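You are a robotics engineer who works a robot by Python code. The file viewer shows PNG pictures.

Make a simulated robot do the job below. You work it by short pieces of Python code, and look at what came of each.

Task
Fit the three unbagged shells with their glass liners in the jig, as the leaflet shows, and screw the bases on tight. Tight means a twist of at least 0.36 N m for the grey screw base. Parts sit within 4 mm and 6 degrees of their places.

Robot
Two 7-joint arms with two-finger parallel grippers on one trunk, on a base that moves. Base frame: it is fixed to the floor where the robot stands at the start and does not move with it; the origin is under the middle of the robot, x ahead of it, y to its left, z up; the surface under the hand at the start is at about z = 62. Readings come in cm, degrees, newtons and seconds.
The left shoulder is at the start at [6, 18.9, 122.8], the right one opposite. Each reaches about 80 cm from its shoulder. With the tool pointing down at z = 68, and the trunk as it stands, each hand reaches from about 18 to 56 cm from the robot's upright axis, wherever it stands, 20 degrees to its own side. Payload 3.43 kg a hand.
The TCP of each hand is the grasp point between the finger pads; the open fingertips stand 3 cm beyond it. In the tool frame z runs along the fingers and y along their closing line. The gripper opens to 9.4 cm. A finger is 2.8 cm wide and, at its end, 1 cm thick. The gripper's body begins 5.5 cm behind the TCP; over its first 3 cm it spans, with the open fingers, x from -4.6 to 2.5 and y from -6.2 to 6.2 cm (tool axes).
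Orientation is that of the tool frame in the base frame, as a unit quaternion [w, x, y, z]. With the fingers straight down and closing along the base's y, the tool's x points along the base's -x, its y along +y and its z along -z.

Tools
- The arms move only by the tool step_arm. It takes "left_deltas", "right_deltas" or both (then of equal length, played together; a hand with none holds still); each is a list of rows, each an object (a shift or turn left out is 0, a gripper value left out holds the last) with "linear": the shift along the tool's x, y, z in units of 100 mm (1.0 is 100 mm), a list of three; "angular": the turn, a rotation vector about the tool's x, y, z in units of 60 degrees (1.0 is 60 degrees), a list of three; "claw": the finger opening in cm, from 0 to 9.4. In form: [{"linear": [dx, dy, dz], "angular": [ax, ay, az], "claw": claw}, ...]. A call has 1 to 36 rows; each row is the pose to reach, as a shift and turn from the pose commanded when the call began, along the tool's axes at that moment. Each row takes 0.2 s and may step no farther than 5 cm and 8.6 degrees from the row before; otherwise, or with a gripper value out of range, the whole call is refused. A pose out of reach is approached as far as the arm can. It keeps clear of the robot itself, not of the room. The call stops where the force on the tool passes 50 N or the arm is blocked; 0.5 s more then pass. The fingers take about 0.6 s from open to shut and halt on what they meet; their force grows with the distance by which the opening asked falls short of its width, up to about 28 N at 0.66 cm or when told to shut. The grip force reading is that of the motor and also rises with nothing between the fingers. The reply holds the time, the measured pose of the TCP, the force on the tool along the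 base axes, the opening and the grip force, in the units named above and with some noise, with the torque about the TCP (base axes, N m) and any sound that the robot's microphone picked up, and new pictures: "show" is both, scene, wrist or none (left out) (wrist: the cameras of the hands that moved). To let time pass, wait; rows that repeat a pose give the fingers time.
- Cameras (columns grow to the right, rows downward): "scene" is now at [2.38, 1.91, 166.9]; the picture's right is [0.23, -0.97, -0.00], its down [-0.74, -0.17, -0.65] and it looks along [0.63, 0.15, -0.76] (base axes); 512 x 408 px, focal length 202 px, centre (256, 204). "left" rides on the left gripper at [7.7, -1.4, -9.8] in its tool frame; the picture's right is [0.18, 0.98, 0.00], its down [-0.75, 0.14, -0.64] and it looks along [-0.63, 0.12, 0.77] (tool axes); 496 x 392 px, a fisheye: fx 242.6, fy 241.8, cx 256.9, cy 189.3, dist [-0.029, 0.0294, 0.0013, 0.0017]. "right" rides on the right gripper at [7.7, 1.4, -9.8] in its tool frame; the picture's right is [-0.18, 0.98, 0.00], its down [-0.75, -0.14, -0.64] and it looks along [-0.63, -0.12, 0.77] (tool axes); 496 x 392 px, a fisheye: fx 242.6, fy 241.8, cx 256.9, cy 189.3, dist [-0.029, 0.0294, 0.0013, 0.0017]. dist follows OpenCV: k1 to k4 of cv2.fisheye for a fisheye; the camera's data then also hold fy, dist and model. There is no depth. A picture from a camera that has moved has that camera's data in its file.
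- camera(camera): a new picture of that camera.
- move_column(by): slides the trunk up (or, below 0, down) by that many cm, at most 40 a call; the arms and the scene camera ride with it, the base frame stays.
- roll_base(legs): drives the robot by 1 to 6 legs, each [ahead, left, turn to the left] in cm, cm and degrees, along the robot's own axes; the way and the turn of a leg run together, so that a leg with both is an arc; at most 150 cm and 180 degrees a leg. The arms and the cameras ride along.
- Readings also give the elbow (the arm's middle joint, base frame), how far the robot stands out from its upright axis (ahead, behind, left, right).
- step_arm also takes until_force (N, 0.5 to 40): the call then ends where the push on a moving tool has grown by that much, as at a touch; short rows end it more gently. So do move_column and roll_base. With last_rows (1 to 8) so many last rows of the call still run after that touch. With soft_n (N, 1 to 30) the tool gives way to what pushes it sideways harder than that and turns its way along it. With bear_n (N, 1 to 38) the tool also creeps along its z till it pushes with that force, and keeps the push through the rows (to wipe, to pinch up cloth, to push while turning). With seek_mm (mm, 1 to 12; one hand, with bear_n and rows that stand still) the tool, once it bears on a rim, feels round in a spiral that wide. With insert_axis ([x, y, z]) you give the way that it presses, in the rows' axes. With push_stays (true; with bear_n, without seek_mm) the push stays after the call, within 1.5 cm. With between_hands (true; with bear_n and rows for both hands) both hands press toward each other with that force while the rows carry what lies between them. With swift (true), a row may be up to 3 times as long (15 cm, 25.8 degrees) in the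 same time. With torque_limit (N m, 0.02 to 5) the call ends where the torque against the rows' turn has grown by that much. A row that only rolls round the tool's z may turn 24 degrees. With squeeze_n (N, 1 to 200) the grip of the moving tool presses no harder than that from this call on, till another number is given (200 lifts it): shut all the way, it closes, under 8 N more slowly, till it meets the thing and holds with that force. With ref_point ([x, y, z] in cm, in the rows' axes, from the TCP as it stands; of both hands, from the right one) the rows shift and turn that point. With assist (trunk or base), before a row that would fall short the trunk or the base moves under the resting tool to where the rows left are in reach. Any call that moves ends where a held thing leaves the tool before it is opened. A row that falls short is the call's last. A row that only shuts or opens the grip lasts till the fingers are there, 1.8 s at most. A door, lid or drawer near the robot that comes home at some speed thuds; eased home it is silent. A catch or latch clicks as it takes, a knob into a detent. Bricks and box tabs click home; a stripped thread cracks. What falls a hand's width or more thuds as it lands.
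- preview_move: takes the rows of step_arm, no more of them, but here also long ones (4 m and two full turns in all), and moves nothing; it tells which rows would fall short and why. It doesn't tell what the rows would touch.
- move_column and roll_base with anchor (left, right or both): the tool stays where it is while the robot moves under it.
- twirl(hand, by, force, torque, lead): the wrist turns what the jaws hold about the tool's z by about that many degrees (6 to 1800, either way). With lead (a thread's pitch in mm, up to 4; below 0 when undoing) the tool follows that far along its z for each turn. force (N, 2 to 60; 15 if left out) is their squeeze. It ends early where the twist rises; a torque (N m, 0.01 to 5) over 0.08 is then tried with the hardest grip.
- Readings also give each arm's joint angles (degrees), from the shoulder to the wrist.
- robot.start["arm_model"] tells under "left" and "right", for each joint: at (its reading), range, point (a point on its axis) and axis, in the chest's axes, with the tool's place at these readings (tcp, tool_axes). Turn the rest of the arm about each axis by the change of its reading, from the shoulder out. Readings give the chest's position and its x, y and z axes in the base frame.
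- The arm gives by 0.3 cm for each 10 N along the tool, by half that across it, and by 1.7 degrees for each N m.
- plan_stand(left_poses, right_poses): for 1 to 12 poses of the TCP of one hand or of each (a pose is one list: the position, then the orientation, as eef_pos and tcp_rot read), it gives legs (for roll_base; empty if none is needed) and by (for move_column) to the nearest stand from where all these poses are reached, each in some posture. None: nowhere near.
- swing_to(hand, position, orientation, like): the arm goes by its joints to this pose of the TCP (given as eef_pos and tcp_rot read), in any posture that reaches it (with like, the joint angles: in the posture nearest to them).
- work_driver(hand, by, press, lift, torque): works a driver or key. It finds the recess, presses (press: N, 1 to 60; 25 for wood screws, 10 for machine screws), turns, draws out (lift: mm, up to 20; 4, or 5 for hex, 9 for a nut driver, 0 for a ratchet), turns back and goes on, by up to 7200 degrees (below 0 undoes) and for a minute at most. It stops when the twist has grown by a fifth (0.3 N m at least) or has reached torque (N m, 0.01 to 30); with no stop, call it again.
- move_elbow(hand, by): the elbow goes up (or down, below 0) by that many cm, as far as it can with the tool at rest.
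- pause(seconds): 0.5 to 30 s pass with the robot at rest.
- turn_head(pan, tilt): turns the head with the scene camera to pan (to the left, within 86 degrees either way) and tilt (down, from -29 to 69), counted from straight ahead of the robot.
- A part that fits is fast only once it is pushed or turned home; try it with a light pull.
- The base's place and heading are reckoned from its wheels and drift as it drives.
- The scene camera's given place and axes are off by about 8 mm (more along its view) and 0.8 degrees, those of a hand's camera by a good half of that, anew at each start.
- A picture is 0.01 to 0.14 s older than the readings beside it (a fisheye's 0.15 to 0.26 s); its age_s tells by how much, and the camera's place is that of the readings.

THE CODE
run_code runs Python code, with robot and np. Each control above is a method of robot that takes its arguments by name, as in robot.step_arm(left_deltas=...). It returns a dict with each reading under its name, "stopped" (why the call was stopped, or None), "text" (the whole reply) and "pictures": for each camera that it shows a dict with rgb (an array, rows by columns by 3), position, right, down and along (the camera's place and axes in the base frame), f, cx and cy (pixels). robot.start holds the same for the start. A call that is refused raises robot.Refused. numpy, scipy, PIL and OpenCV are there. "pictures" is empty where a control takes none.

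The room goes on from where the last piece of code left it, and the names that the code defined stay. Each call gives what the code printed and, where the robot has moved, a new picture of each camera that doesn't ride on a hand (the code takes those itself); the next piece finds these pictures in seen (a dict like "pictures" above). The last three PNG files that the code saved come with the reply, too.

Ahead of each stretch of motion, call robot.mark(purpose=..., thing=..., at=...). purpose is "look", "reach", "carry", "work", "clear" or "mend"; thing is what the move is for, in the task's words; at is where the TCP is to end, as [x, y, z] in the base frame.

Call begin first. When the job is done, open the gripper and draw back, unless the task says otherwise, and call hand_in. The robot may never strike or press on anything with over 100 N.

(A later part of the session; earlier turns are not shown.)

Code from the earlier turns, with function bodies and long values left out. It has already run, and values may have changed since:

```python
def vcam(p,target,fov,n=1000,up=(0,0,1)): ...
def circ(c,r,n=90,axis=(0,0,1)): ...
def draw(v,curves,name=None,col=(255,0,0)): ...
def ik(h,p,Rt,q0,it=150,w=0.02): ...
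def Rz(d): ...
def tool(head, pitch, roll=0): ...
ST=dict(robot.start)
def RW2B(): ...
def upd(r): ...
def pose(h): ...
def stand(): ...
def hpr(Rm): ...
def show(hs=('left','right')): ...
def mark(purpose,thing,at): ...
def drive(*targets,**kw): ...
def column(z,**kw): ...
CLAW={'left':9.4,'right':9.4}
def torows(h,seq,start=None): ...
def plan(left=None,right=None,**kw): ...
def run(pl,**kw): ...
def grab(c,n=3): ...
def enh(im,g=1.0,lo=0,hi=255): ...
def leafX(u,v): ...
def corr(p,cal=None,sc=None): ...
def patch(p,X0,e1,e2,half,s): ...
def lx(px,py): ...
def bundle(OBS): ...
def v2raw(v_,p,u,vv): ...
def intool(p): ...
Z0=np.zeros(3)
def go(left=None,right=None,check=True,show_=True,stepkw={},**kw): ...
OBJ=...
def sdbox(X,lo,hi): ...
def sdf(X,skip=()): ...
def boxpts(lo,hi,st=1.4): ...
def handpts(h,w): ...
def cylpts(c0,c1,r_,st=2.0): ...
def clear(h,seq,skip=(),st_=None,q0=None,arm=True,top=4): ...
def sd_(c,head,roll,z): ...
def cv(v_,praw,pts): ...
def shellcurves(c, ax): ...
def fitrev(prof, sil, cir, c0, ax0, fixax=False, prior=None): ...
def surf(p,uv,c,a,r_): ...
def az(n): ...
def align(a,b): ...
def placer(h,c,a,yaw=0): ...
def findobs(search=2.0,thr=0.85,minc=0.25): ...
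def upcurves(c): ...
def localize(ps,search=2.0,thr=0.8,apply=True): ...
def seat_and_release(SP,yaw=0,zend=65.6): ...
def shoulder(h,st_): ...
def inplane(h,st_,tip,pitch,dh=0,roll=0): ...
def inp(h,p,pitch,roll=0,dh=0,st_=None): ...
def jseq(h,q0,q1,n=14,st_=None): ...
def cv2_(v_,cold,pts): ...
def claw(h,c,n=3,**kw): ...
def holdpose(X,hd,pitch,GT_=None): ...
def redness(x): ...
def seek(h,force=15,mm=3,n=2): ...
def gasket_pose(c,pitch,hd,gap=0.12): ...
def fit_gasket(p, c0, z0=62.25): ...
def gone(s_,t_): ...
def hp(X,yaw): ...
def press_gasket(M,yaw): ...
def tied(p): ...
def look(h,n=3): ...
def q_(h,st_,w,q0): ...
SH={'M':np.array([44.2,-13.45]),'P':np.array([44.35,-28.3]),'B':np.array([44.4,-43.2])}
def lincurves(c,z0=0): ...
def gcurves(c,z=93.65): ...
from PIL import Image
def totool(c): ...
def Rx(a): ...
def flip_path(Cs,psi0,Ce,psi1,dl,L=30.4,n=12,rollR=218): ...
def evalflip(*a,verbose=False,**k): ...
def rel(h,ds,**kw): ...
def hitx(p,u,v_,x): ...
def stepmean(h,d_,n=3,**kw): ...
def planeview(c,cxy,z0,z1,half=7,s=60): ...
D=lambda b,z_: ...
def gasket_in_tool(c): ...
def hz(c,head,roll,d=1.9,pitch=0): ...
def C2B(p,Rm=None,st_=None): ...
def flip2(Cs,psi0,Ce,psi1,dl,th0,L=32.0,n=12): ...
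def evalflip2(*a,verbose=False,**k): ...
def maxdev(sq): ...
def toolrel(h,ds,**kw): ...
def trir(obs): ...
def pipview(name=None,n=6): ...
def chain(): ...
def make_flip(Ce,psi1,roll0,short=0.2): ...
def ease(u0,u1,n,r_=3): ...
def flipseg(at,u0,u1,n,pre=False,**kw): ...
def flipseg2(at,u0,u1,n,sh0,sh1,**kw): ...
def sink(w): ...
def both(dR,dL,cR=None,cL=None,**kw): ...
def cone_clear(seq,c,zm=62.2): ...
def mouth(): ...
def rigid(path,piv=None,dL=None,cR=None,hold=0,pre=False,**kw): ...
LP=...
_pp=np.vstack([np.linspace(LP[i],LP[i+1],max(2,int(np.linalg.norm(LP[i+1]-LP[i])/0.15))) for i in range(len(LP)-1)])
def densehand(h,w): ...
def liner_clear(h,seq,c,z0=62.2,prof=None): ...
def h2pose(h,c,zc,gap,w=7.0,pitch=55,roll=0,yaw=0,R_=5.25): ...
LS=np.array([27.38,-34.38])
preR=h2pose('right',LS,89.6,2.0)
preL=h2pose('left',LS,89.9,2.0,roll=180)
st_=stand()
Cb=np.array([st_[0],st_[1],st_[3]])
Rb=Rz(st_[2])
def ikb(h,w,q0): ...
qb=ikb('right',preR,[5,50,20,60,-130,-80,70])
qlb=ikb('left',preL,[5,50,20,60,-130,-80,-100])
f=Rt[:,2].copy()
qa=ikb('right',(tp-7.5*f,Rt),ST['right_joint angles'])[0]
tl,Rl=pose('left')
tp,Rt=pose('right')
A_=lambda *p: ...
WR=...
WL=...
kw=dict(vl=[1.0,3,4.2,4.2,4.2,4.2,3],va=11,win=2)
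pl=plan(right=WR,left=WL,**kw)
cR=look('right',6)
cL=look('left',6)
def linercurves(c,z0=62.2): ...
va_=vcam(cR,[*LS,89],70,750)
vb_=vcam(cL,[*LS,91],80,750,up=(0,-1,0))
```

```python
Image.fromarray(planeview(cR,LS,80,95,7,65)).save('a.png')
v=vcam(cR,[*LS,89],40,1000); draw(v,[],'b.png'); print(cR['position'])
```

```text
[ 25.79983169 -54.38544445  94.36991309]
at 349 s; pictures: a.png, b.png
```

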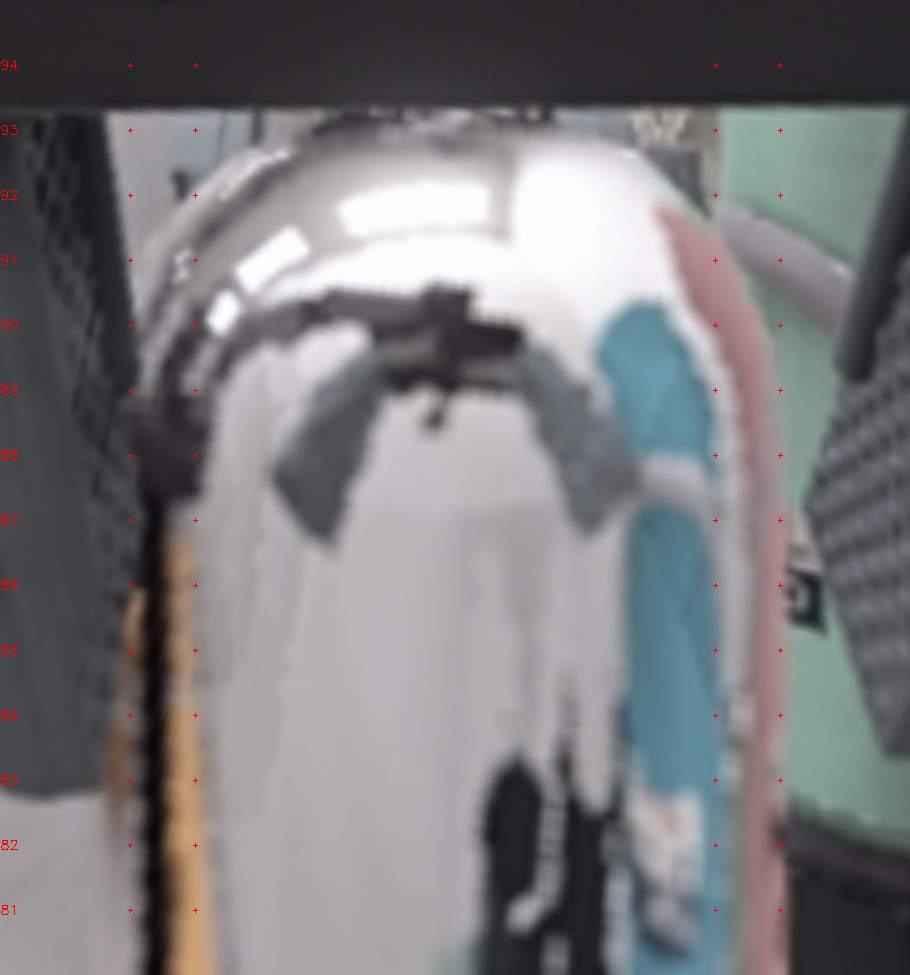

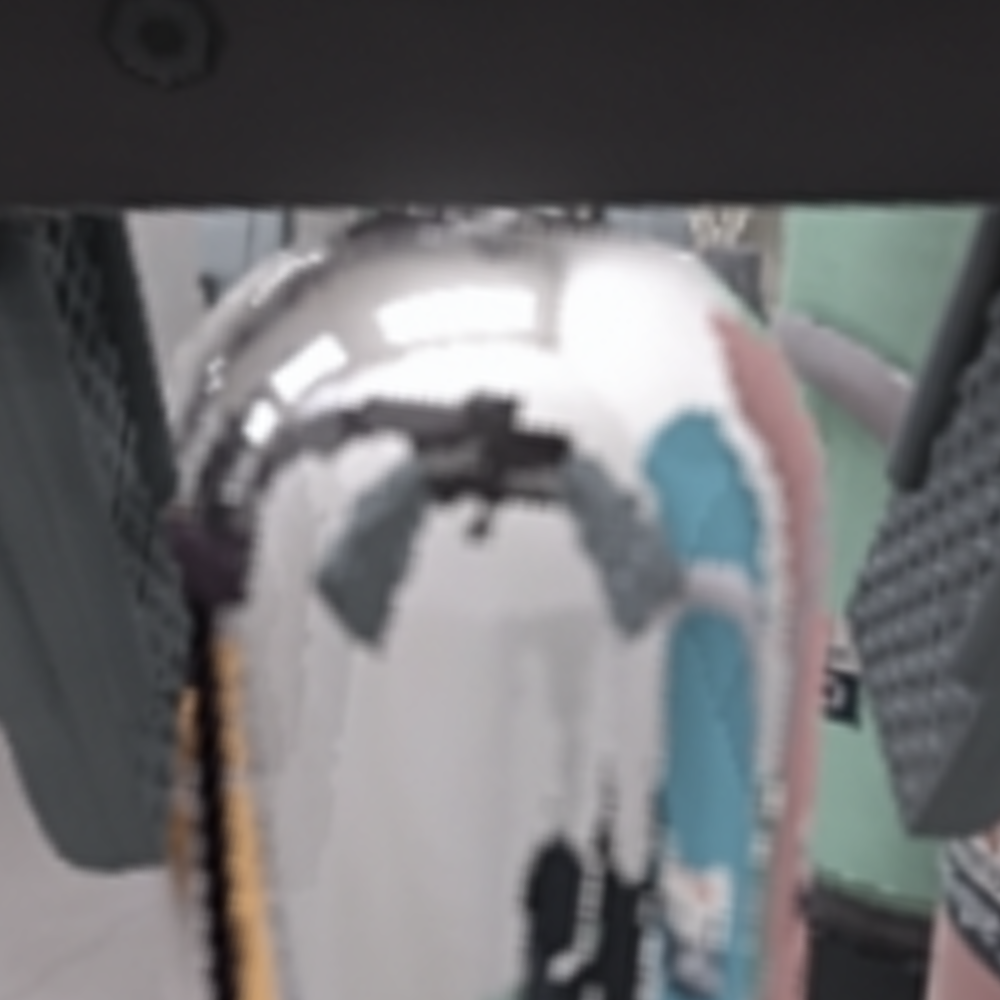

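```python
def corners():
    out={}
    for h in('right','left'):
        p,Rm=pose(h); xs=1.35 if Rm[2,0]>0 else -1.35; out[h]=p+Rm@[xs,0,3.0]
    return out
print(corners())
LS=np.array([27.3,-34.36])
gR=h2pose('right',LS,89.0,0.15); gL=h2pose('left',LS,89.0,0.15,roll=180)
r=go(right=[gR],left=[gL],vl=0.6,win=2)
print(corners())
r=upd(robot.step_arm(left_deltas=[{}]*4,right_deltas=[{}]*4,bear_n=18,between_hands=True)); show(); print(corners())
cR2=look('right',4); cL2=look('left',4)
va_=vcam(cR2,[*LS,89],60,750); vb_=vcam(cL2,[*LS,90],70,750,up=(0,-1,0))
Image.fromarray(np.hstack([va_['rgb'],vb_['rgb']])).save('a.png')
```

```text
{'right': array([ 27.2613587 , -40.26556324,  89.22733117]), 'left': array([ 27.11927305, -28.7247084 ,  89.20977465])}
t 350.7 stopped: None stand [-30.99 -26.98  -0.16  99.37]
  left [ 27.41 -27.34  90.77] [-90.1, 55.3, -179.9] w 7.0 g 0.1 F [ 0.  -0.4  1.1] T [ 0.03  0.01 -0.01] q [  -8   46   12   57 -142  -65  -98]
  right [ 27.3  -41.22  90.69] [89.7, 55.1, -0.1] w 7.05 g 0.1 F [-0.8  0.4  0.1] T [ 0.01 -0.    0.02] q [   8   37   41   29 -145  -81   74]
  > left joints allow a turn about the tool's z of: [70.0, -270.0] / right joints allow a turn about the tool's z of: [100.0, -250.0]
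{'right': array([ 27.30912301, -38.39622184,  89.00434793]), 'left': array([ 27.40018885, -30.15831789,  89.07157342])}
t 352.0 stopped: None stand [-30.97 -26.99  -0.16  99.37]
  left [ 27.28 -27.92  90.88] [-89.8, 56.3, -179.5] w 7.2 g 6.7 F [-1.4 17.5 -0.7] T [ 0.32 -0.03 -0.22] q [  -9   46   11   57 -143  -65  -97]
  right [ 27.22 -40.89  90.9 ] [90.0, 55.6, 0.2] w 7.16 g 8.1 F [  1.9 -18.6  -1.1] T [-0.36  0.13 -0.01] q [   7   37   40   29 -146  -80   75]
  > left joints allow a turn about the tool's z of: [80.0, -270.0] / right joints allow a turn about the tool's z of: [100.0, -250.0]
{'right': array([ 27.22224983, -38.08675147,  89.18530161]), 'left': array([ 27.27871658, -30.70454276,  89.13249306])}
at 352 s; pictures: scene, a.png
```

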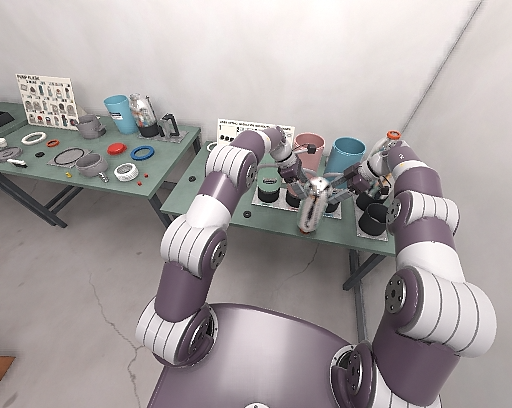

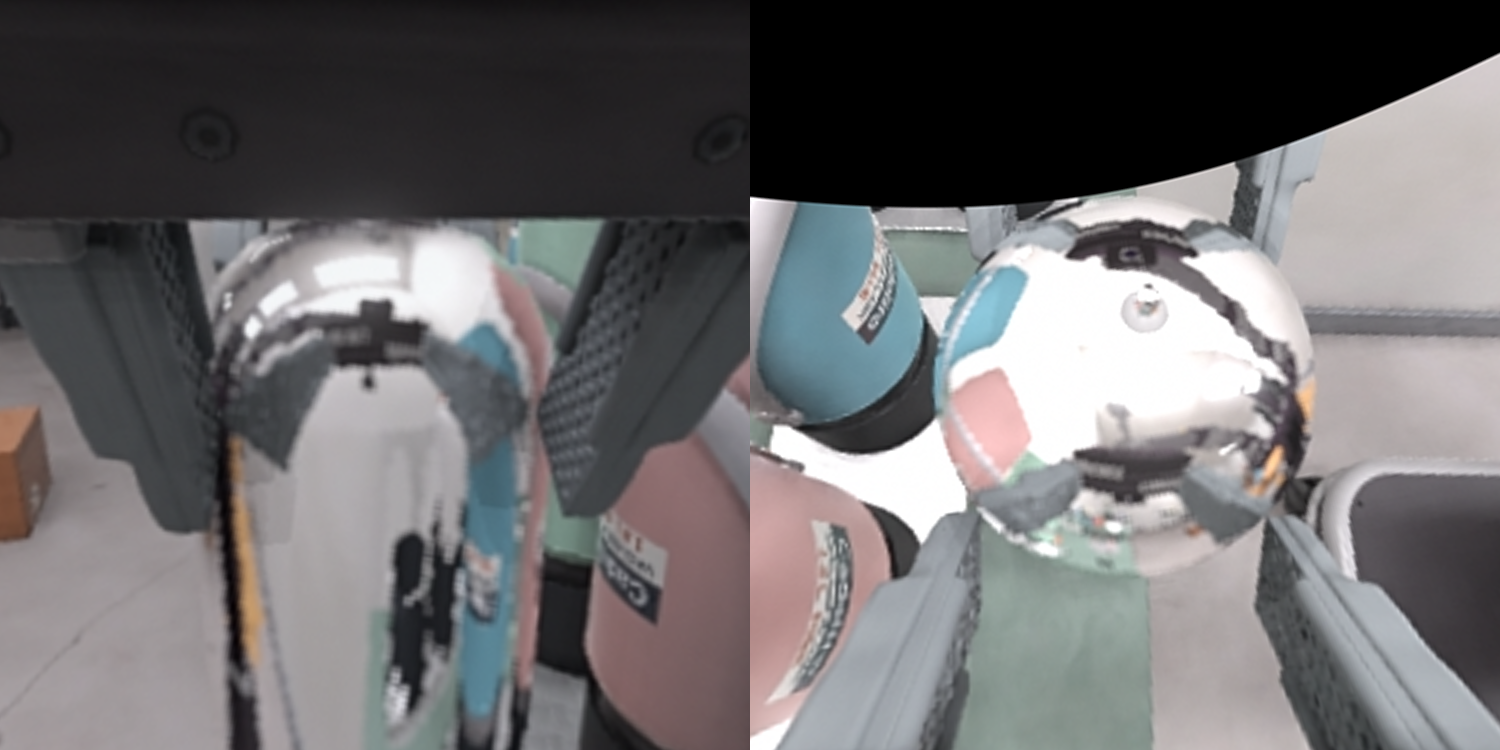

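```python
mark('carry','glass liner',[44.4,-49.7,100.5])
r=column(stand()[3]+1.2); show()
r=upd(robot.pause(seconds=1.0)); print((RW2B()@np.array(r['left_mean force'])).round(1),(RW2B()@np.array(r['right_mean force'])).round(1),corners())
cR3=look('right',4); cL3=look('left',4)
def tv(c_,tg,fov,n=500): return vcam(totool(c_),tg,fov,n,up=(0,0,1))['rgb']
Image.fromarray(np.vstack([np.hstack([tv(cR2,[-5,0,4],55),tv(cR3,[-5,0,4],55)]),np.hstack([tv(cL2,[6,0,2],60),tv(cL3,[6,0,2],60)])])).save('a.png')
```

```text
t 352.9 stopped: None stand [-30.79 -26.91  -0.16  99.87]
  left [ 27.31 -27.93  91.91] [-89.7, 56.3, -179.6] w 7.2 g 6.8 F [-0.1 19.2 -2. ] T [ 0.36 -0.08 -0.13] q [  -9   46   11   57 -143  -65  -97]
  right [ 27.45 -40.71  91.82] [90.0, 55.7, 0.0] w 7.16 g 8.6 F [  1.  -18.7  -2. ] T [-0.38  0.04  0.02] q [   7   36   40   29 -146  -81   75]
[-0.7 18.4 -2.2] [  0.4 -18.2  -2. ] {'right': array([ 27.42777845, -37.90733357,  90.12035671]), 'left': array([ 27.29355964, -30.71794581,  90.18294093])}
at 354 s; pictures: scene, a.png
```

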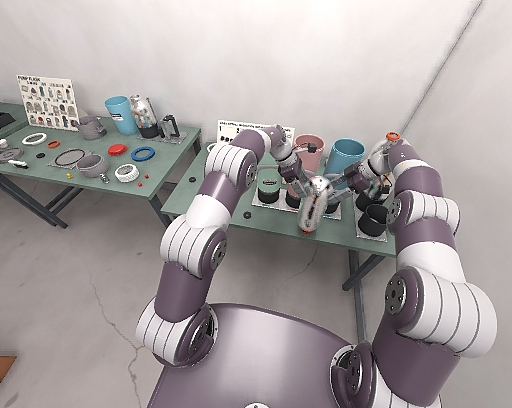

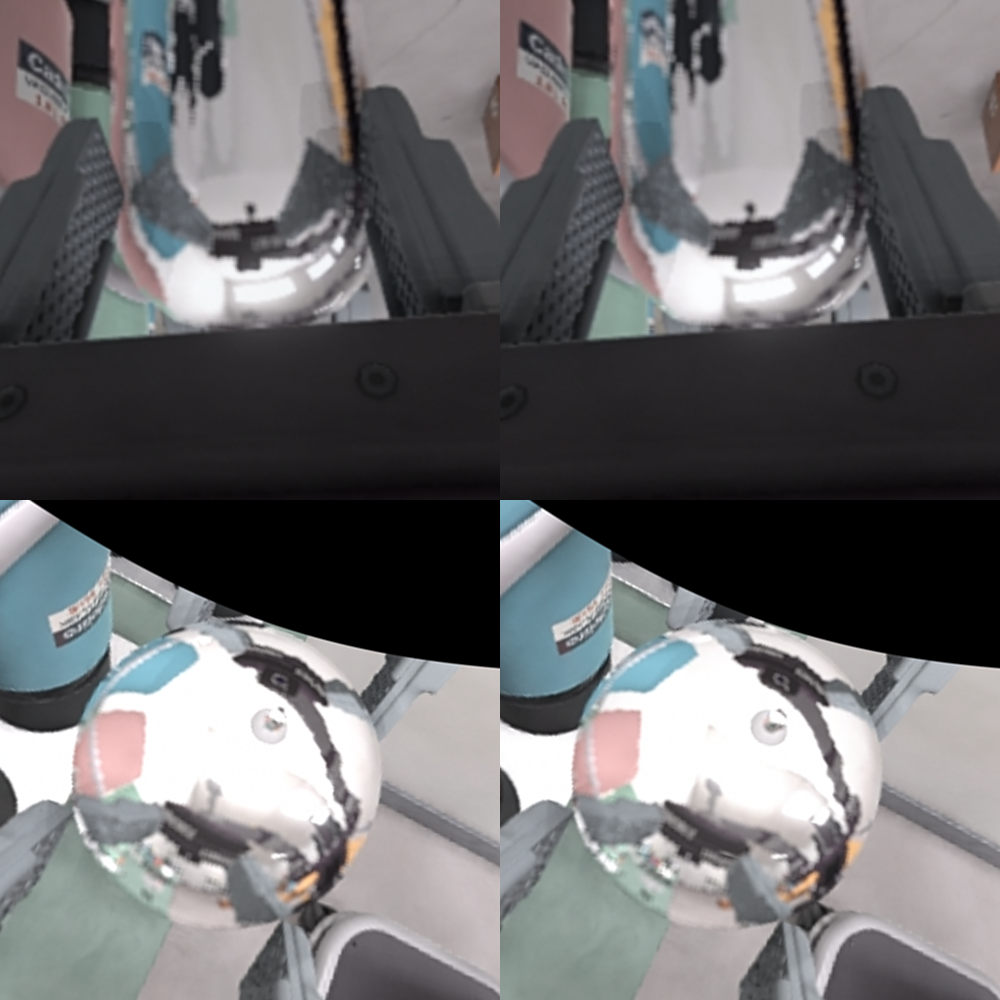

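```python
r=column(stand()[3]+37.0); show()
cn_=corners(); mid=(cn_['right']+cn_['left'])/2; print(mid)
st_=stand(); d_=SH['B']-mid[:2]
r=drive((st_[0]+d_[0],st_[1]+d_[1],st_[2])); show()
sB=corr(grab('scene',6),sc=Z0); cRb=look('right',6); cLb=look('left',6)
Image.fromarray(np.hstack([cRb['rgb'],cLb['rgb']]).astype('uint8')).resize((1488,588),Image.LANCZOS).save('a.png')
print(corners())
```

```text
t 359.2 stopped: None stand [-30.61 -26.8   -0.16 136.91]
  left [ 27.36 -28.12 128.77] [-89.5, 56.2, -179.6] w 7.22 g 7.9 F [ 0.5 17.9 -1.9] T [ 0.35  0.   -0.03] q [  -9   46   11   58 -143  -65  -97]
  right [ 27.39 -40.82 128.77] [90.0, 55.7, 0.0] w 7.16 g 8.7 F [  0.3 -17.8  -2.8] T [-0.33  0.01  0.05] q [   7   36   40   30 -146  -80   75]
[ 27.38151089 -34.46334368 127.03933089]
t 361.5 stopped: None stand [-13.15 -36.    -0.74 137.09]
  left [ 44.76 -37.62 128.83] [-90.1, 56.2, -179.5] w 7.22 g 7.1 F [-1.8 17.7 -2.5] T [ 0.39 -0.08 -0.08] q [  -9   46   11   58 -143  -65  -97]
  right [ 44.82 -50.47 128.86] [89.2, 55.7, -0.0] w 7.16 g 7.9 F [  0.7 -18.   -2.1] T [-0.4   0.06 -0.03] q [   7   36   40   30 -146  -80   75]
{'right': array([ 44.85853989, -47.6630358 , 127.14275864]), 'left': array([ 44.74525465, -40.40473423, 127.08631074])}
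at 361 s; pictures: scene, a.png
```

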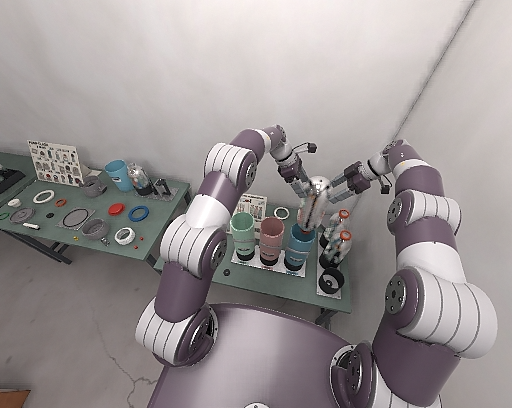

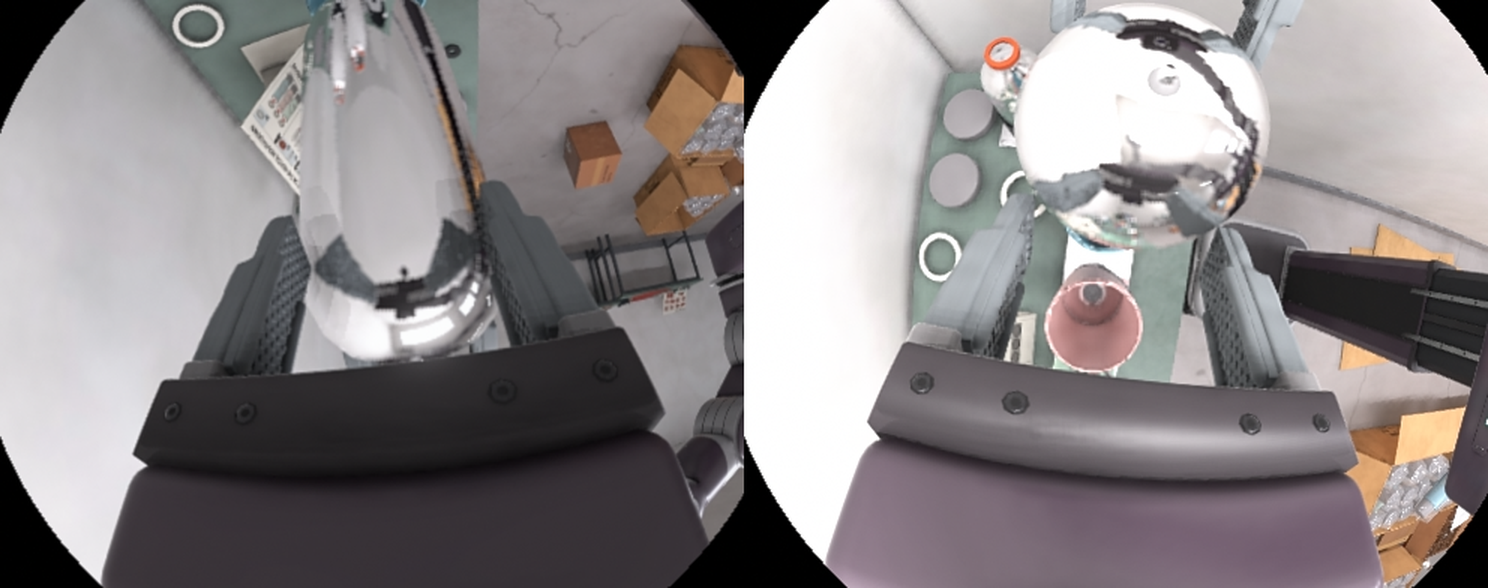

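```python
ps=[grab('scene',6),grab('right',4),grab('left',4)]
print(localize(ps)); cn_=corners(); mid=(cn_['right']+cn_['left'])/2; print(stand(),mid,SH['B']-mid[:2])
sB=corr(grab('scene',8),sc=Z0); cRb=look('right',6); cLb=look('left',6)
rims=[circ([*SH[k_],97.7],5.85) for k_ in 'MPB']
lc=[circ([*mid[:2],mid[2]-26.9+h_],r_) for h_,r_ in((0,2.56),(7.5,5.17),(15,5.17))]
a_=draw(vcam(sB,[*SH['B'],100],26,750),rims+lc); b_=draw(vcam(cRb,[*SH['B'],100],50,750),rims+lc); c_=draw(vcam(cLb,[44.3,-33,97.7],60,750,up=(0,-1,0)),rims+lc)
Image.fromarray(np.hstack([a_,b_])).save('a.png'); Image.fromarray(c_).save('b.png')
```

```text
shift [ 0.06  0.46 -0.23] n [ 7 12  1] med px 0.13 sd [0.05 0.25 0.21]
[ 0.05646393  0.45555798 -0.22528013]
(np.float64(-13.236521367220954), np.float64(-35.4945580413649), np.float64(-0.966900981281427), np.float64(137.09)) [ 44.68487938 -43.75414189 127.11453469] [-0.28487938  0.55414189]
at 361 s; pictures: a.png, b.png
```

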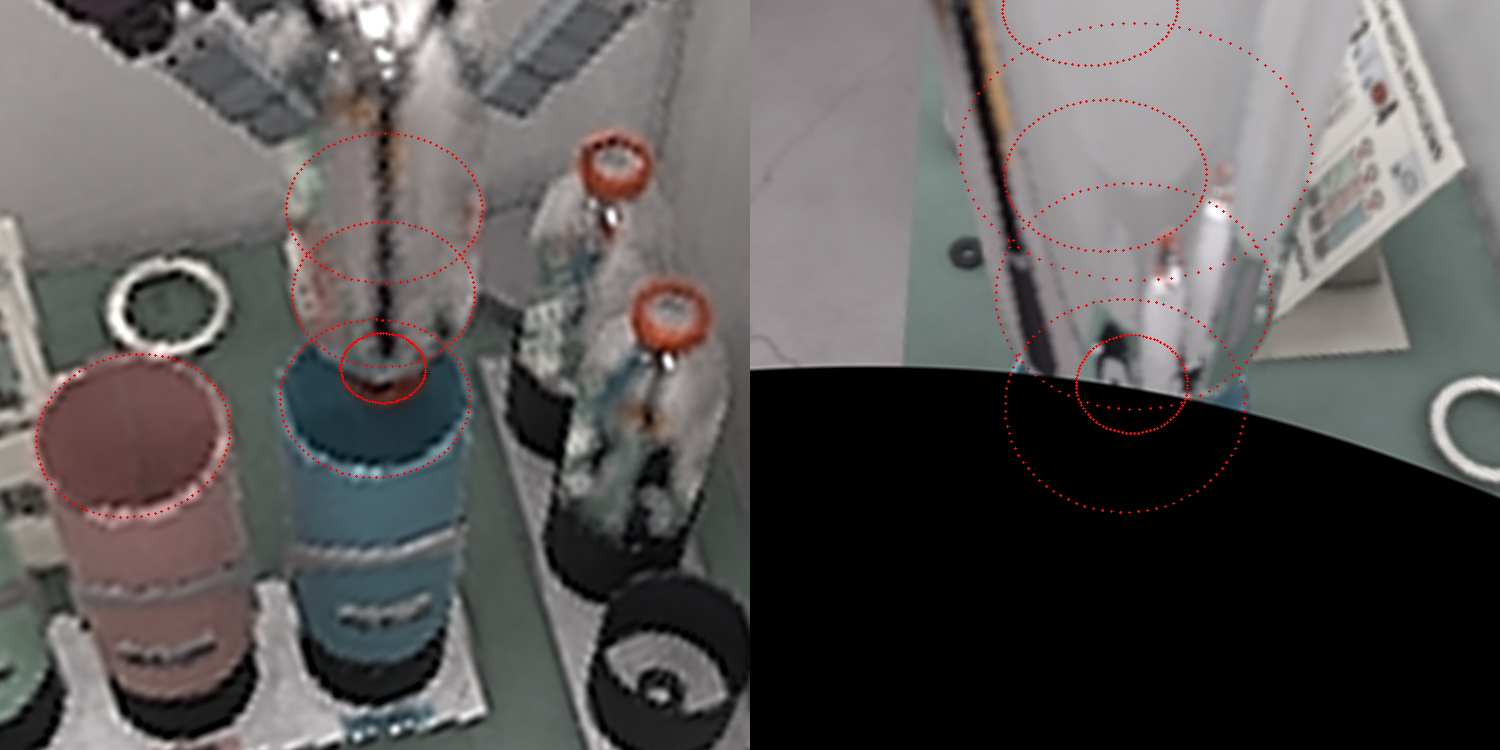

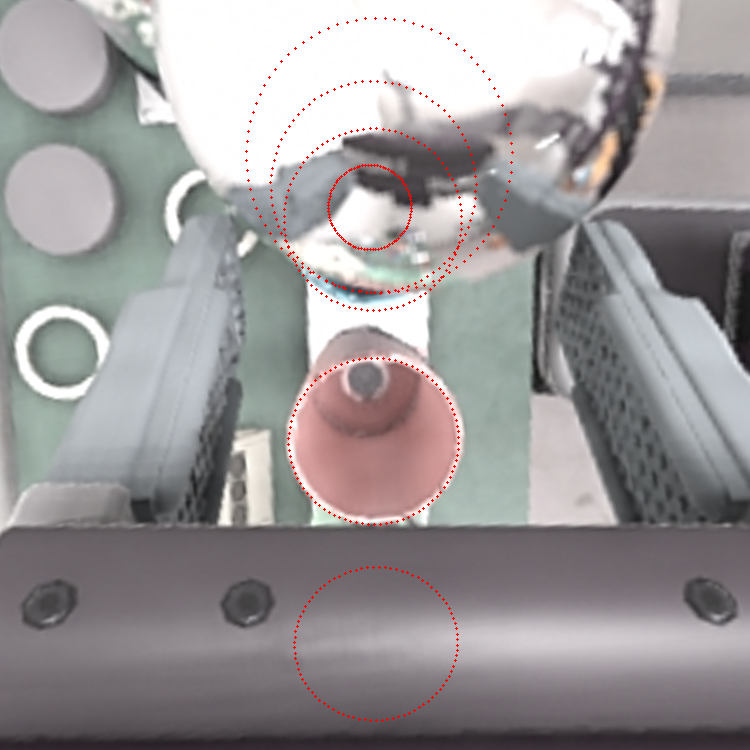

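```python
d_=np.array([-0.28,0.47,0])
r=both([d_*0.5,d_,d_],[d_*0.5,d_,d_],bear_n=18,between_hands=True)
cn_=corners(); mid=(cn_['right']+cn_['left'])/2; print(mid)
r=column(stand()[3]-(mid[2]-98.9),until_force=6); show(); cn_=corners(); print(cn_)
sB=corr(grab('scene',6),sc=Z0); cRb=look('right',6); cLb=look('left',6)
a_=draw(vcam(cRb,[*SH['B'],98],55,750),[]); b_=draw(vcam(cLb,[*SH['B'],99],70,750,up=(0,-1,0)),[])
Image.fromarray(np.hstack([a_,b_])).save('a.png')
```

```text
t 362.6 stopped: None stand [-13.39 -35.31  -0.97 136.88]
  left [ 44.4  -36.77 128.84] [-90.3, 56.2, -179.5] w 7.22 g 7.1 F [-1.  18.2 -2.4] T [ 0.4  -0.04 -0.08] q [  -9   45   11   59 -143  -64  -98]
  right [ 44.28 -49.73 129.  ] [89.0, 55.7, -0.0] w 7.16 g 8.1 F [  0.3 -18.   -2.9] T [-0.37  0.02 -0.03] q [   7   35   41   31 -145  -80   75]
  > left joints allow a turn about the tool's z of: [70.0, -270.0] / right joints allow a turn about the tool's z of: [100.0, -250.0]
[ 44.35026047 -43.24389177 127.18953469]
t 380.9 stopped: None stand [-13.51 -35.51  -0.97 108.95]
  left [ 44.33 -36.86 100.62] [-90.1, 56.3, -179.4] w 7.23 g 8.0 F [ 0.5 16.5 -2.9] T [ 0.37 -0.03 -0.02] q [  -9   44   14   57 -143  -64  -97]
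  right [ 44.08 -49.71 100.62] [89.0, 55.7, -0.1] w 7.16 g 7.5 F [  0.3 -16.6  -1.2] T [-0.3   0.06  0.  ] q [   7   35   41   30 -145  -80   75]
{'right': array([ 44.12547918, -46.90638786,  98.90138309]), 'left': array([ 44.31329494, -39.64860947,  98.87293484])}
at 381 s; pictures: scene, a.png
```

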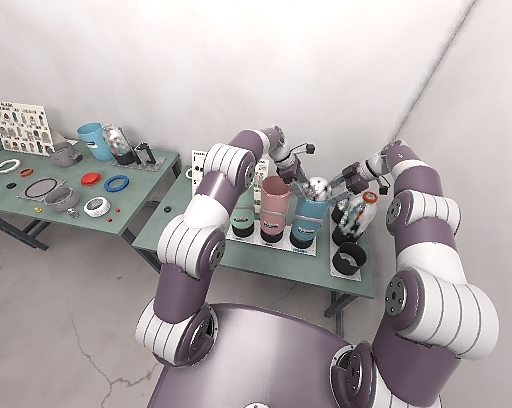

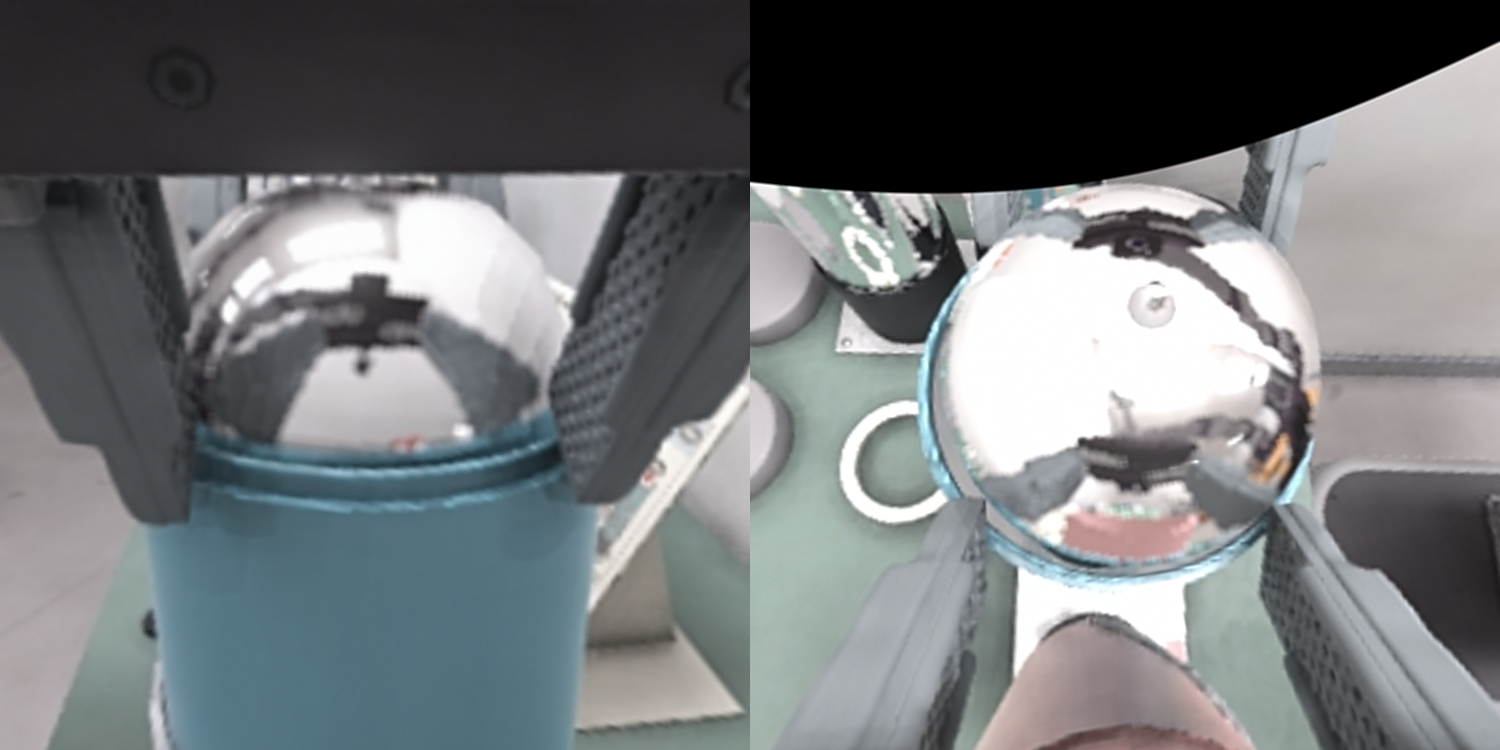

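```python
mark('clear','glass liner',pose('right')[0]+[0,-2,0])
o_=[(0,0.15),(0.1,0.3),(0.3,0.3),(0.5,0.3),(0.7,0.3),(1.0,0.25),(1.5,0),(2.2,-0.5)]
r=both([(0,-a_,-z_) for a_,z_ in o_],[(0,a_,-z_) for a_,z_ in o_])
cRb=look('right',6); cLb=look('left',6)
a_=draw(vcam(cRb,[*SH['B'],98],50,750),[]); b_=draw(vcam(cLb,[*SH['B'],98],66,750,up=(0,-1,0)),[])
Image.fromarray(np.hstack([a_,b_])).save('a.png'); Image.fromarray(planeview(cRb,SH['B'],92,104,8,60)).save('b.png')
```

```text
t 382.3 stopped: stopped in row 5 (right hand): the held thing left the tool; the commanded pose is now the measured one stand [-13.77 -35.24  -0.97 108.88]
  left [ 44.39 -36.78 100.45] [-89.6, 55.6, -178.9] w 6.94 g 0.1 F [0.2 0.4 0.5] T [0.06 0.01 0.04] q [  -8   44   14   57 -142  -64  -98]
  right [ 44.24 -49.63 100.69] [88.9, 55.0, -0.3] w 6.98 g 0.5 F [ 0.4 -1.1  1.2] T [ 0.   -0.02 -0.03] q [   7   36   41   30 -145  -80   74]
  > left joints allow a turn about the tool's z of: [70.0, -270.0] / right joints allow a turn about the tool's z of: [100.0, -250.0] / stopped in row 5 (right hand): the held thing left the tool; the commanded pose is now the measured one
at 382 s; pictures: scene, a.png, b.png
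```

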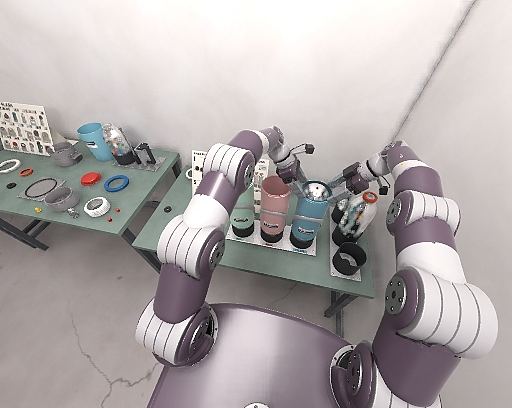

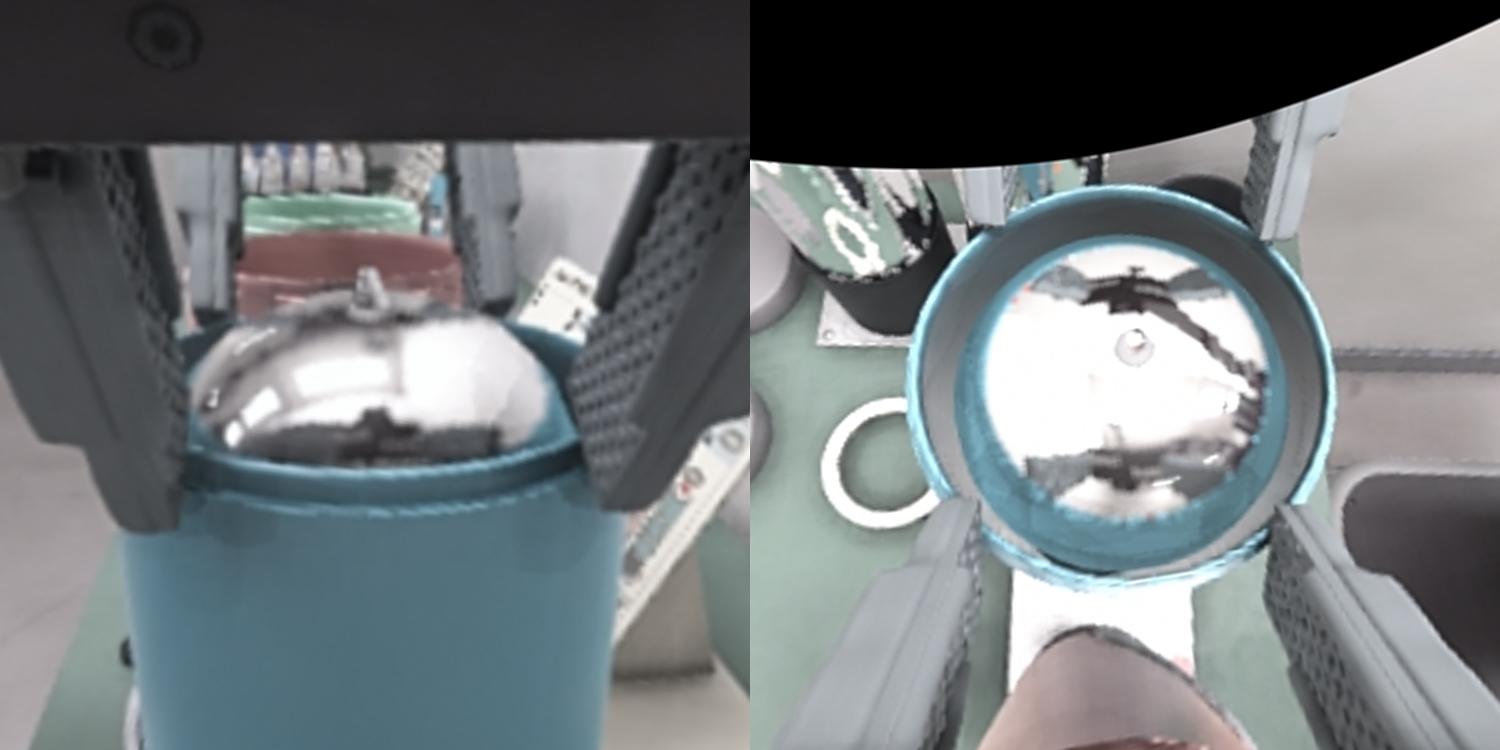

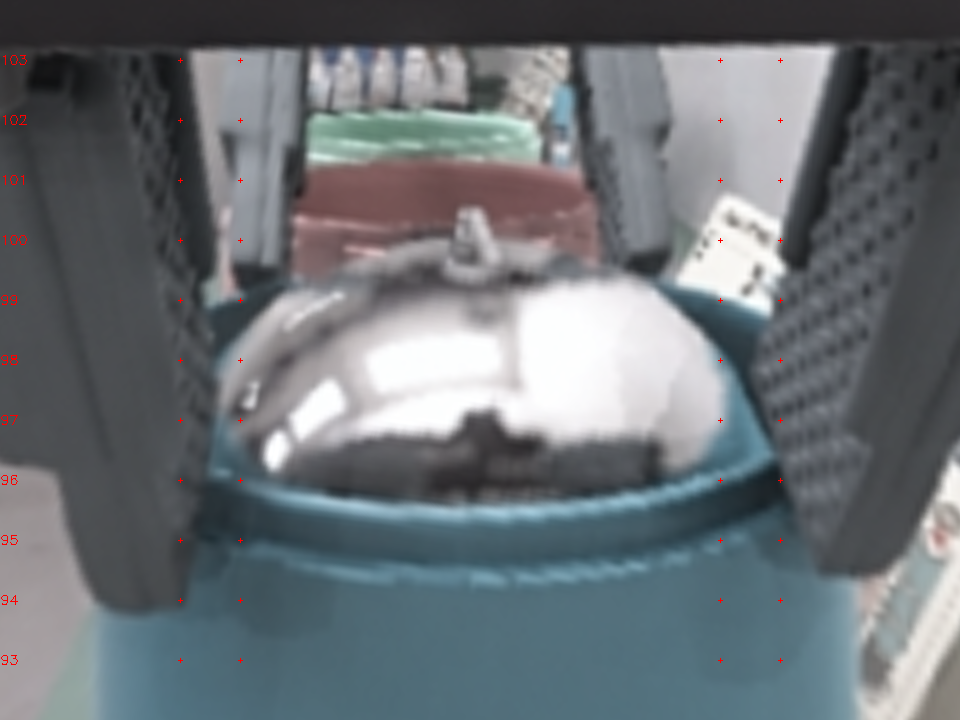

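```python
OBJ['blue']=(44.4,-43.2,6.8,69,97.9); OBJ['domeB']=(44.4,-43.2,3.5,97,100.6)
L2c=np.array([50.15,-64.25]); L3c=np.array([63.6,-63.95])
tp,Rt=pose('right'); tl,Rl=pose('left')
WR=[(tp+[0,-1.8,2.2],Rt,7),(A_(40.5,-55,105),tool(70,42,0),7),(A_(37,-62.5,101),tool(32,20,0),7),(A_(40,-64.3,95.3),tool(4,2,0),7),(*hz([45.8,-64.25,93.95],0,0),7)]
WL=[(tl+[0,1.8,2.2],Rl,7),(A_(41,-30,106),tool(-80,48,165),6),(A_(37,-21,107),tool(-62,36,130),5),(A_(33,-13,105),tool(-42,26,92),4),(A_(31,-9,103),tool(-30,22,70),3)]
kw=dict(vl=[2,4,4,3.5,2.5],va=11,win=2)
pl=plan(right=WR,left=WL,**kw); print(len(pl['right']))
for h in pl: clear(h,pl[h][2:],top=4)
print(robot.preview_move(**{h+'_deltas':torows(h,pl[h]) for h in pl})['text'])
```

```text
18
left clearance [(2.1, 'hand', 'pink', 0), (3.4, 'hand', 'blue', 0), (3.8, 'hand', 'mint', 11), (4.0, 'hand', 'domeB', 0)]
   ik err 0.0 min margin 23 min|J6| 58 end q [ 38  12  25 124 -76 -62 -50]
right clearance [(-0.5, 'hand', 'liner2', 15), (0.3, 'arm', 'wallR', 6), (1.0, 'wrist', 'wallR', 6), (3.2, 'hand', 'blue', 0)]
   ik err 0.0 min margin 23 min|J6| 59 end q [ 17  32  56  81 -18 -79   4]
every row is in reach
at 382 s; pictures: scene
```

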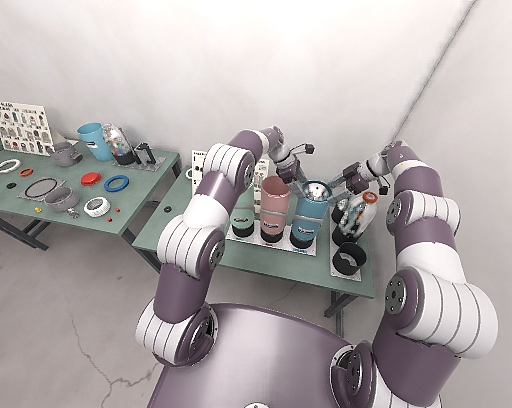

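```python
WR=[(tp+[-0.5,-1.2,2.6],Rt,7),(A_(38.5,-51.5,106),tool(68,44,0),7),(A_(35.5,-57,102.5),tool(28,22,0),7),(A_(39.5,-63.6,95.8),tool(3,2,0),7),(*hz([45.8,-64.25,93.95],0,0),7)]
pl=plan(right=WR,left=WL,**kw); clear('right',pl['right'][2:],top=4)
t_=robot.preview_move(**{h+'_deltas':torows(h,pl[h]) for h in pl})['text']; print(t_)
if 'every row' in t_:
    mark('reach','orange gasket',hz([*L2c,93.95],0,0)[0])
    r=run(pl,swift=True); show()
    c71=look('right',6); v=vcam(c71,[*L2c,93.6],36,900); v['rgb']=enh(v['rgb'],0.8); draw(v,[circ([*L2c,93.85],2.55),circ([*L2c,94.87],2.55)],'a.png')
```

```text
right clearance [(-0.5, 'hand', 'liner2', 15), (2.7, 'hand', 'domeB', 0), (2.9, 'hand', 'blue', 0), (6.3, 'arm', 'wallR', 5)]
   ik err 0.0 min margin 14 min|J6| 50 end q [ 17  33  54  83 -18 -80   3]
every row is in reach
t 386.7 stopped: None stand [-13.8  -35.31  -0.96 109.81]
  left [ 30.83  -8.92 102.99] [-29.9, 21.8, 70.2] w 3.0 g 0.1 F [ 0.2 -0.3  0.7] T [ 0.02 -0.03  0.01] q [ 39   4  40 115 -77 -62 -48]
  right [ 43.76 -64.23  94.02] [0.4, 0.3, 0.2] w 6.97 g 0.1 F [-0.3  0.5 -0.2] T [ 0.04 -0.05 -0.01] q [ 17  20  82  58 -19 -70   7]
  > left joints allow a turn about the tool's z of: [140.0, -220.0] / right joints allow a turn about the tool's z of: [160.0, -180.0]
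at 387 s; pictures: scene, a.png
```

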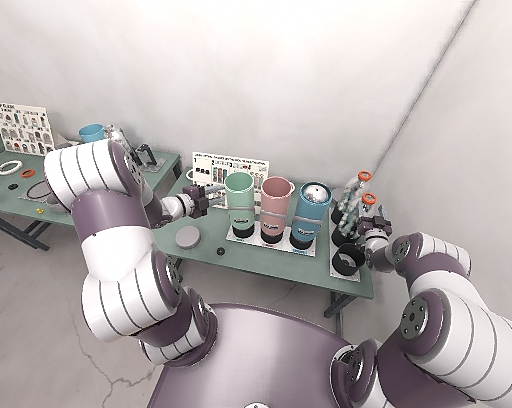

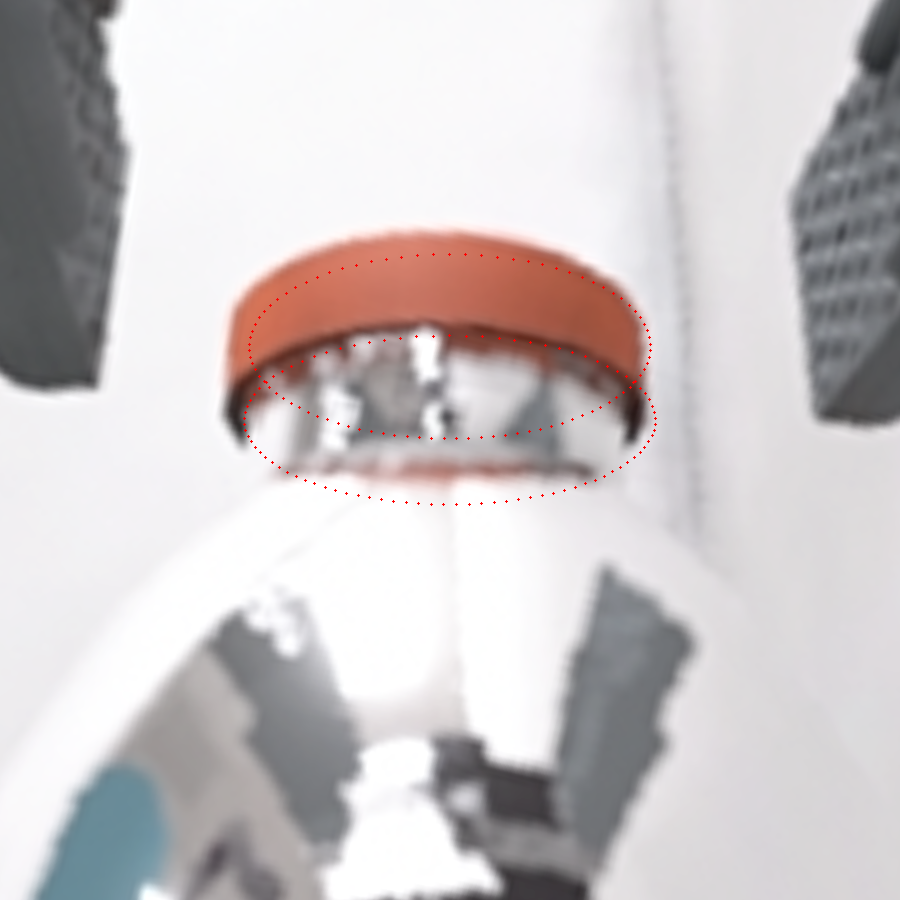

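```python
cg2,_=fitrev(np.array([[0,2.55],[1.0,2.55]]),[(v,[(229,340),(225,400),(644,340),(646,395)])],[(v,0,2.55,[(240,380),(320,337),(435,322),(550,338),(630,383)]),(v,1.02,2.55,[(250,285),(330,243),(435,229),(540,245),(615,285)])],np.array([*L2c,93.85]),[0,0,1],fixax=True)
L2c=cg2[:2]+[0,-0.08]
g=hz([*L2c,94.0],0,0)
r=go(right=[(g[0]-[1.0,0,0],g[1],6.6),(*g,5.9)],vl=1.6,win=2)
r=claw('right',3.5,2)
mark('mend','orange gasket',hz([27.6,-30,63.7],-12,180)[0])
r=rel('right',[(0,0.12,0.1),(0,0.3,0.22),(0,0.45,0.32),(0,0.3,0.42),(0,0.1,0.5),(0,0.1,0.5),(0,0.1,0.5)]); print(ST['right_mean force'])
```

```text
fit [ 49.63 -64.03  93.75] [0. 0. 1.] tilt 0.0 res [-0.02 -0.02  0.01 -0.01 -0.06 -0.04 -0.03 -0.04 -0.07  0.03  0.06  0.07
  0.04 -0.  ]
t 388.6 stopped: None stand [-13.79 -35.31  -0.96 109.81]
  right [ 47.84 -64.06  93.96] [-0.5, -0.0, -0.3] w 5.89 g 0.0 F [ 0.1 -0.1  0. ] T [ 0.03  0.04 -0.01] q [ 14  28  76  51 -16 -66   7]
  > right joints allow a turn about the tool's z of: [160.0, -180.0]
t 389.3 stopped: None stand [-13.8  -35.31  -0.97 109.81]
  right [ 47.84 -64.08  93.97] [-0.5, -0.0, -0.3] w 5.05 g 28.5 F [ 0.1 -1.  -0.6] T [ 0.03 -0.01 -0.01] q [ 14  28  76  51 -16 -66   7]
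  > right joints allow a turn about the tool's z of: [160.0, -180.0]
t 390.8 stopped: None stand [-13.79 -35.31  -0.97 109.81]
  right [ 47.9  -63.99  94.44] [-0.3, 0.0, -0.2] w 5.05 g 28.0 F [-0.1 -0.4  0. ] T [ 0.01 -0.02 -0.02] q [ 14  26  76  52 -16 -65   7]
  > right joints allow a turn about the tool's z of: [160.0, -180.0] / heard: pop
[0.04, -0.31, -0.07]
at 391 s; pictures: scene
```

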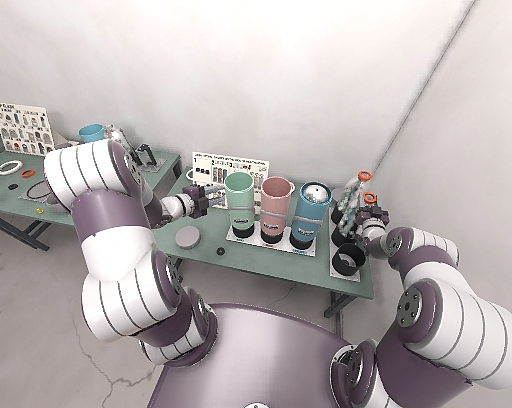

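```python
r=rel('right',[(0,0,0.5),(-0.2,0,1.2),(-1.5,0,1.7),(-3.5,0.3,2.0),(-5,0.6,2.0)])
r=drive((-28,-33,0)); r=column(99.5); show()
ps=[grab('scene',6),grab('right',4),grab('left',4)]; print(localize(ps),stand())
G=np.array([27.7,-30.0]); HG=-12
tp,Rt=pose('right')
W=[(A_(24.5,-57,83),tool(-2,0,25)),(A_(22,-47,76),tool(-6,0,80)),(A_(23,-37,70),tool(-10,0,140)),hz([26.8,-30.6,67],HG,178),hz([*G,64.6],HG,180)]
kw=dict(vl=[4,4.2,4.2,4,1.8],va=13,win=2)
pl=plan(right=W,**kw); clear('right',pl['right'],top=4); print(robot.preview_move(right_deltas=torows('right',pl['right']))['text'])
```

```text
t 392.3 stopped: None stand [-13.82 -35.3   -0.96 109.81]
  right [ 42.82 -63.12  96.26] [-0.5, 0.0, -0.1] w 5.05 g 28.2 F [ 0.6 -0.1 -0.2] T [-0.03  0.01  0.  ] q [ 15  12  83  64 -17 -70   6]
  > right joints allow a turn about the tool's z of: [170.0, -180.0]
t 395.5 stopped: None stand [-27.89 -32.89  -0.35  99.58]
  left [16.46 -5.95 92.77] [-29.2, 21.9, 70.1] w 3.0 g 0.1 F [-0.  -0.9  0.5] T [ 0.02  0.01 -0.01] q [ 39   4  40 114 -77 -62 -48]
  right [ 28.92 -60.33  85.94] [0.4, 0.0, -0.2] w 5.05 g 27.9 F [-0.1 -0.1 -0.7] T [-0.01 -0.02  0.02] q [ 15  12  83  63 -17 -70   6]
shift [-0.39 -0.15  0.29] n [11  0  4] med px 0.13 sd [0.05 0.16 0.13]
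[-0.3878176  -0.14799636  0.28889309] (np.float64(-28.11143224401173), np.float64(-33.177890389264505), np.float64(-0.06405975278718025), np.float64(99.58))
right clearance [(1.0, 'hand', 'table', 17), (6.3, 'wrist', 'table', 17), (8.2, 'hand', 'rack1', 3), (8.6, 'hand', 'pink', 16)]
   ik err 0.0 min margin 11 min|J6| 74 end q [-44  83  49  25  58 -77 161]
every row is in reach
at 396 s; pictures: scene
```

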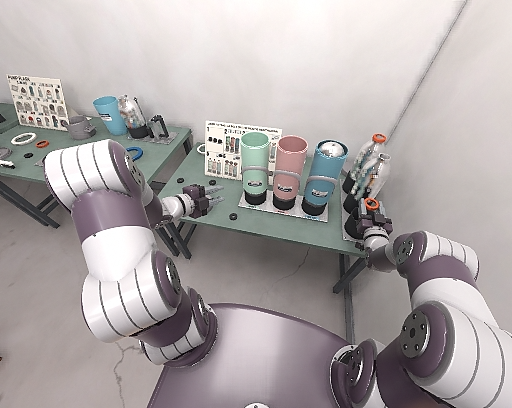

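```python
mark('carry','orange gasket',hz([*G,63.7],HG,180)[0])
r=run(pl,swift=True); show(['right'])
r=go(right=[hz([*G,63.7],HG,180)],vl=0.6,win=1,show_=False)
r=claw('right',6.2,2)
c72=look('right',6); v=vcam(c72,[*G,63],40,900); draw(v,[circ([*G,63.42],2.52)],'a.png')
```

```text
t 400.2 stopped: None stand [-2.8220e+01 -3.3170e+01 -6.0000e-02  1.0011e+02]
  right [ 26.15 -29.78  64.61] [-12.0, 0.0, 179.6] w 5.05 g 27.7 F [ 0.6  0.1 -0.2] T [-0.01 -0.02  0.02] q [-43  85  55  13  58 -75 157]
  > right joints allow a turn about the tool's z of: [10.0, -340.0]
t 401.9 stopped: None stand [-2.830e+01 -3.317e+01 -6.000e-02  9.966e+01]
  right [ 25.71 -29.59  63.57] [-12.1, -0.1, -179.8] w 6.2 g 0.0 F [ 0.1 -0.3 -0.4] T [0.01 0.04 0.02] q [-44  86  52  16  59 -76 159]
  > right joints allow a turn about the tool's z of: [10.0, -340.0]
at 402 s; pictures: scene, a.png
```

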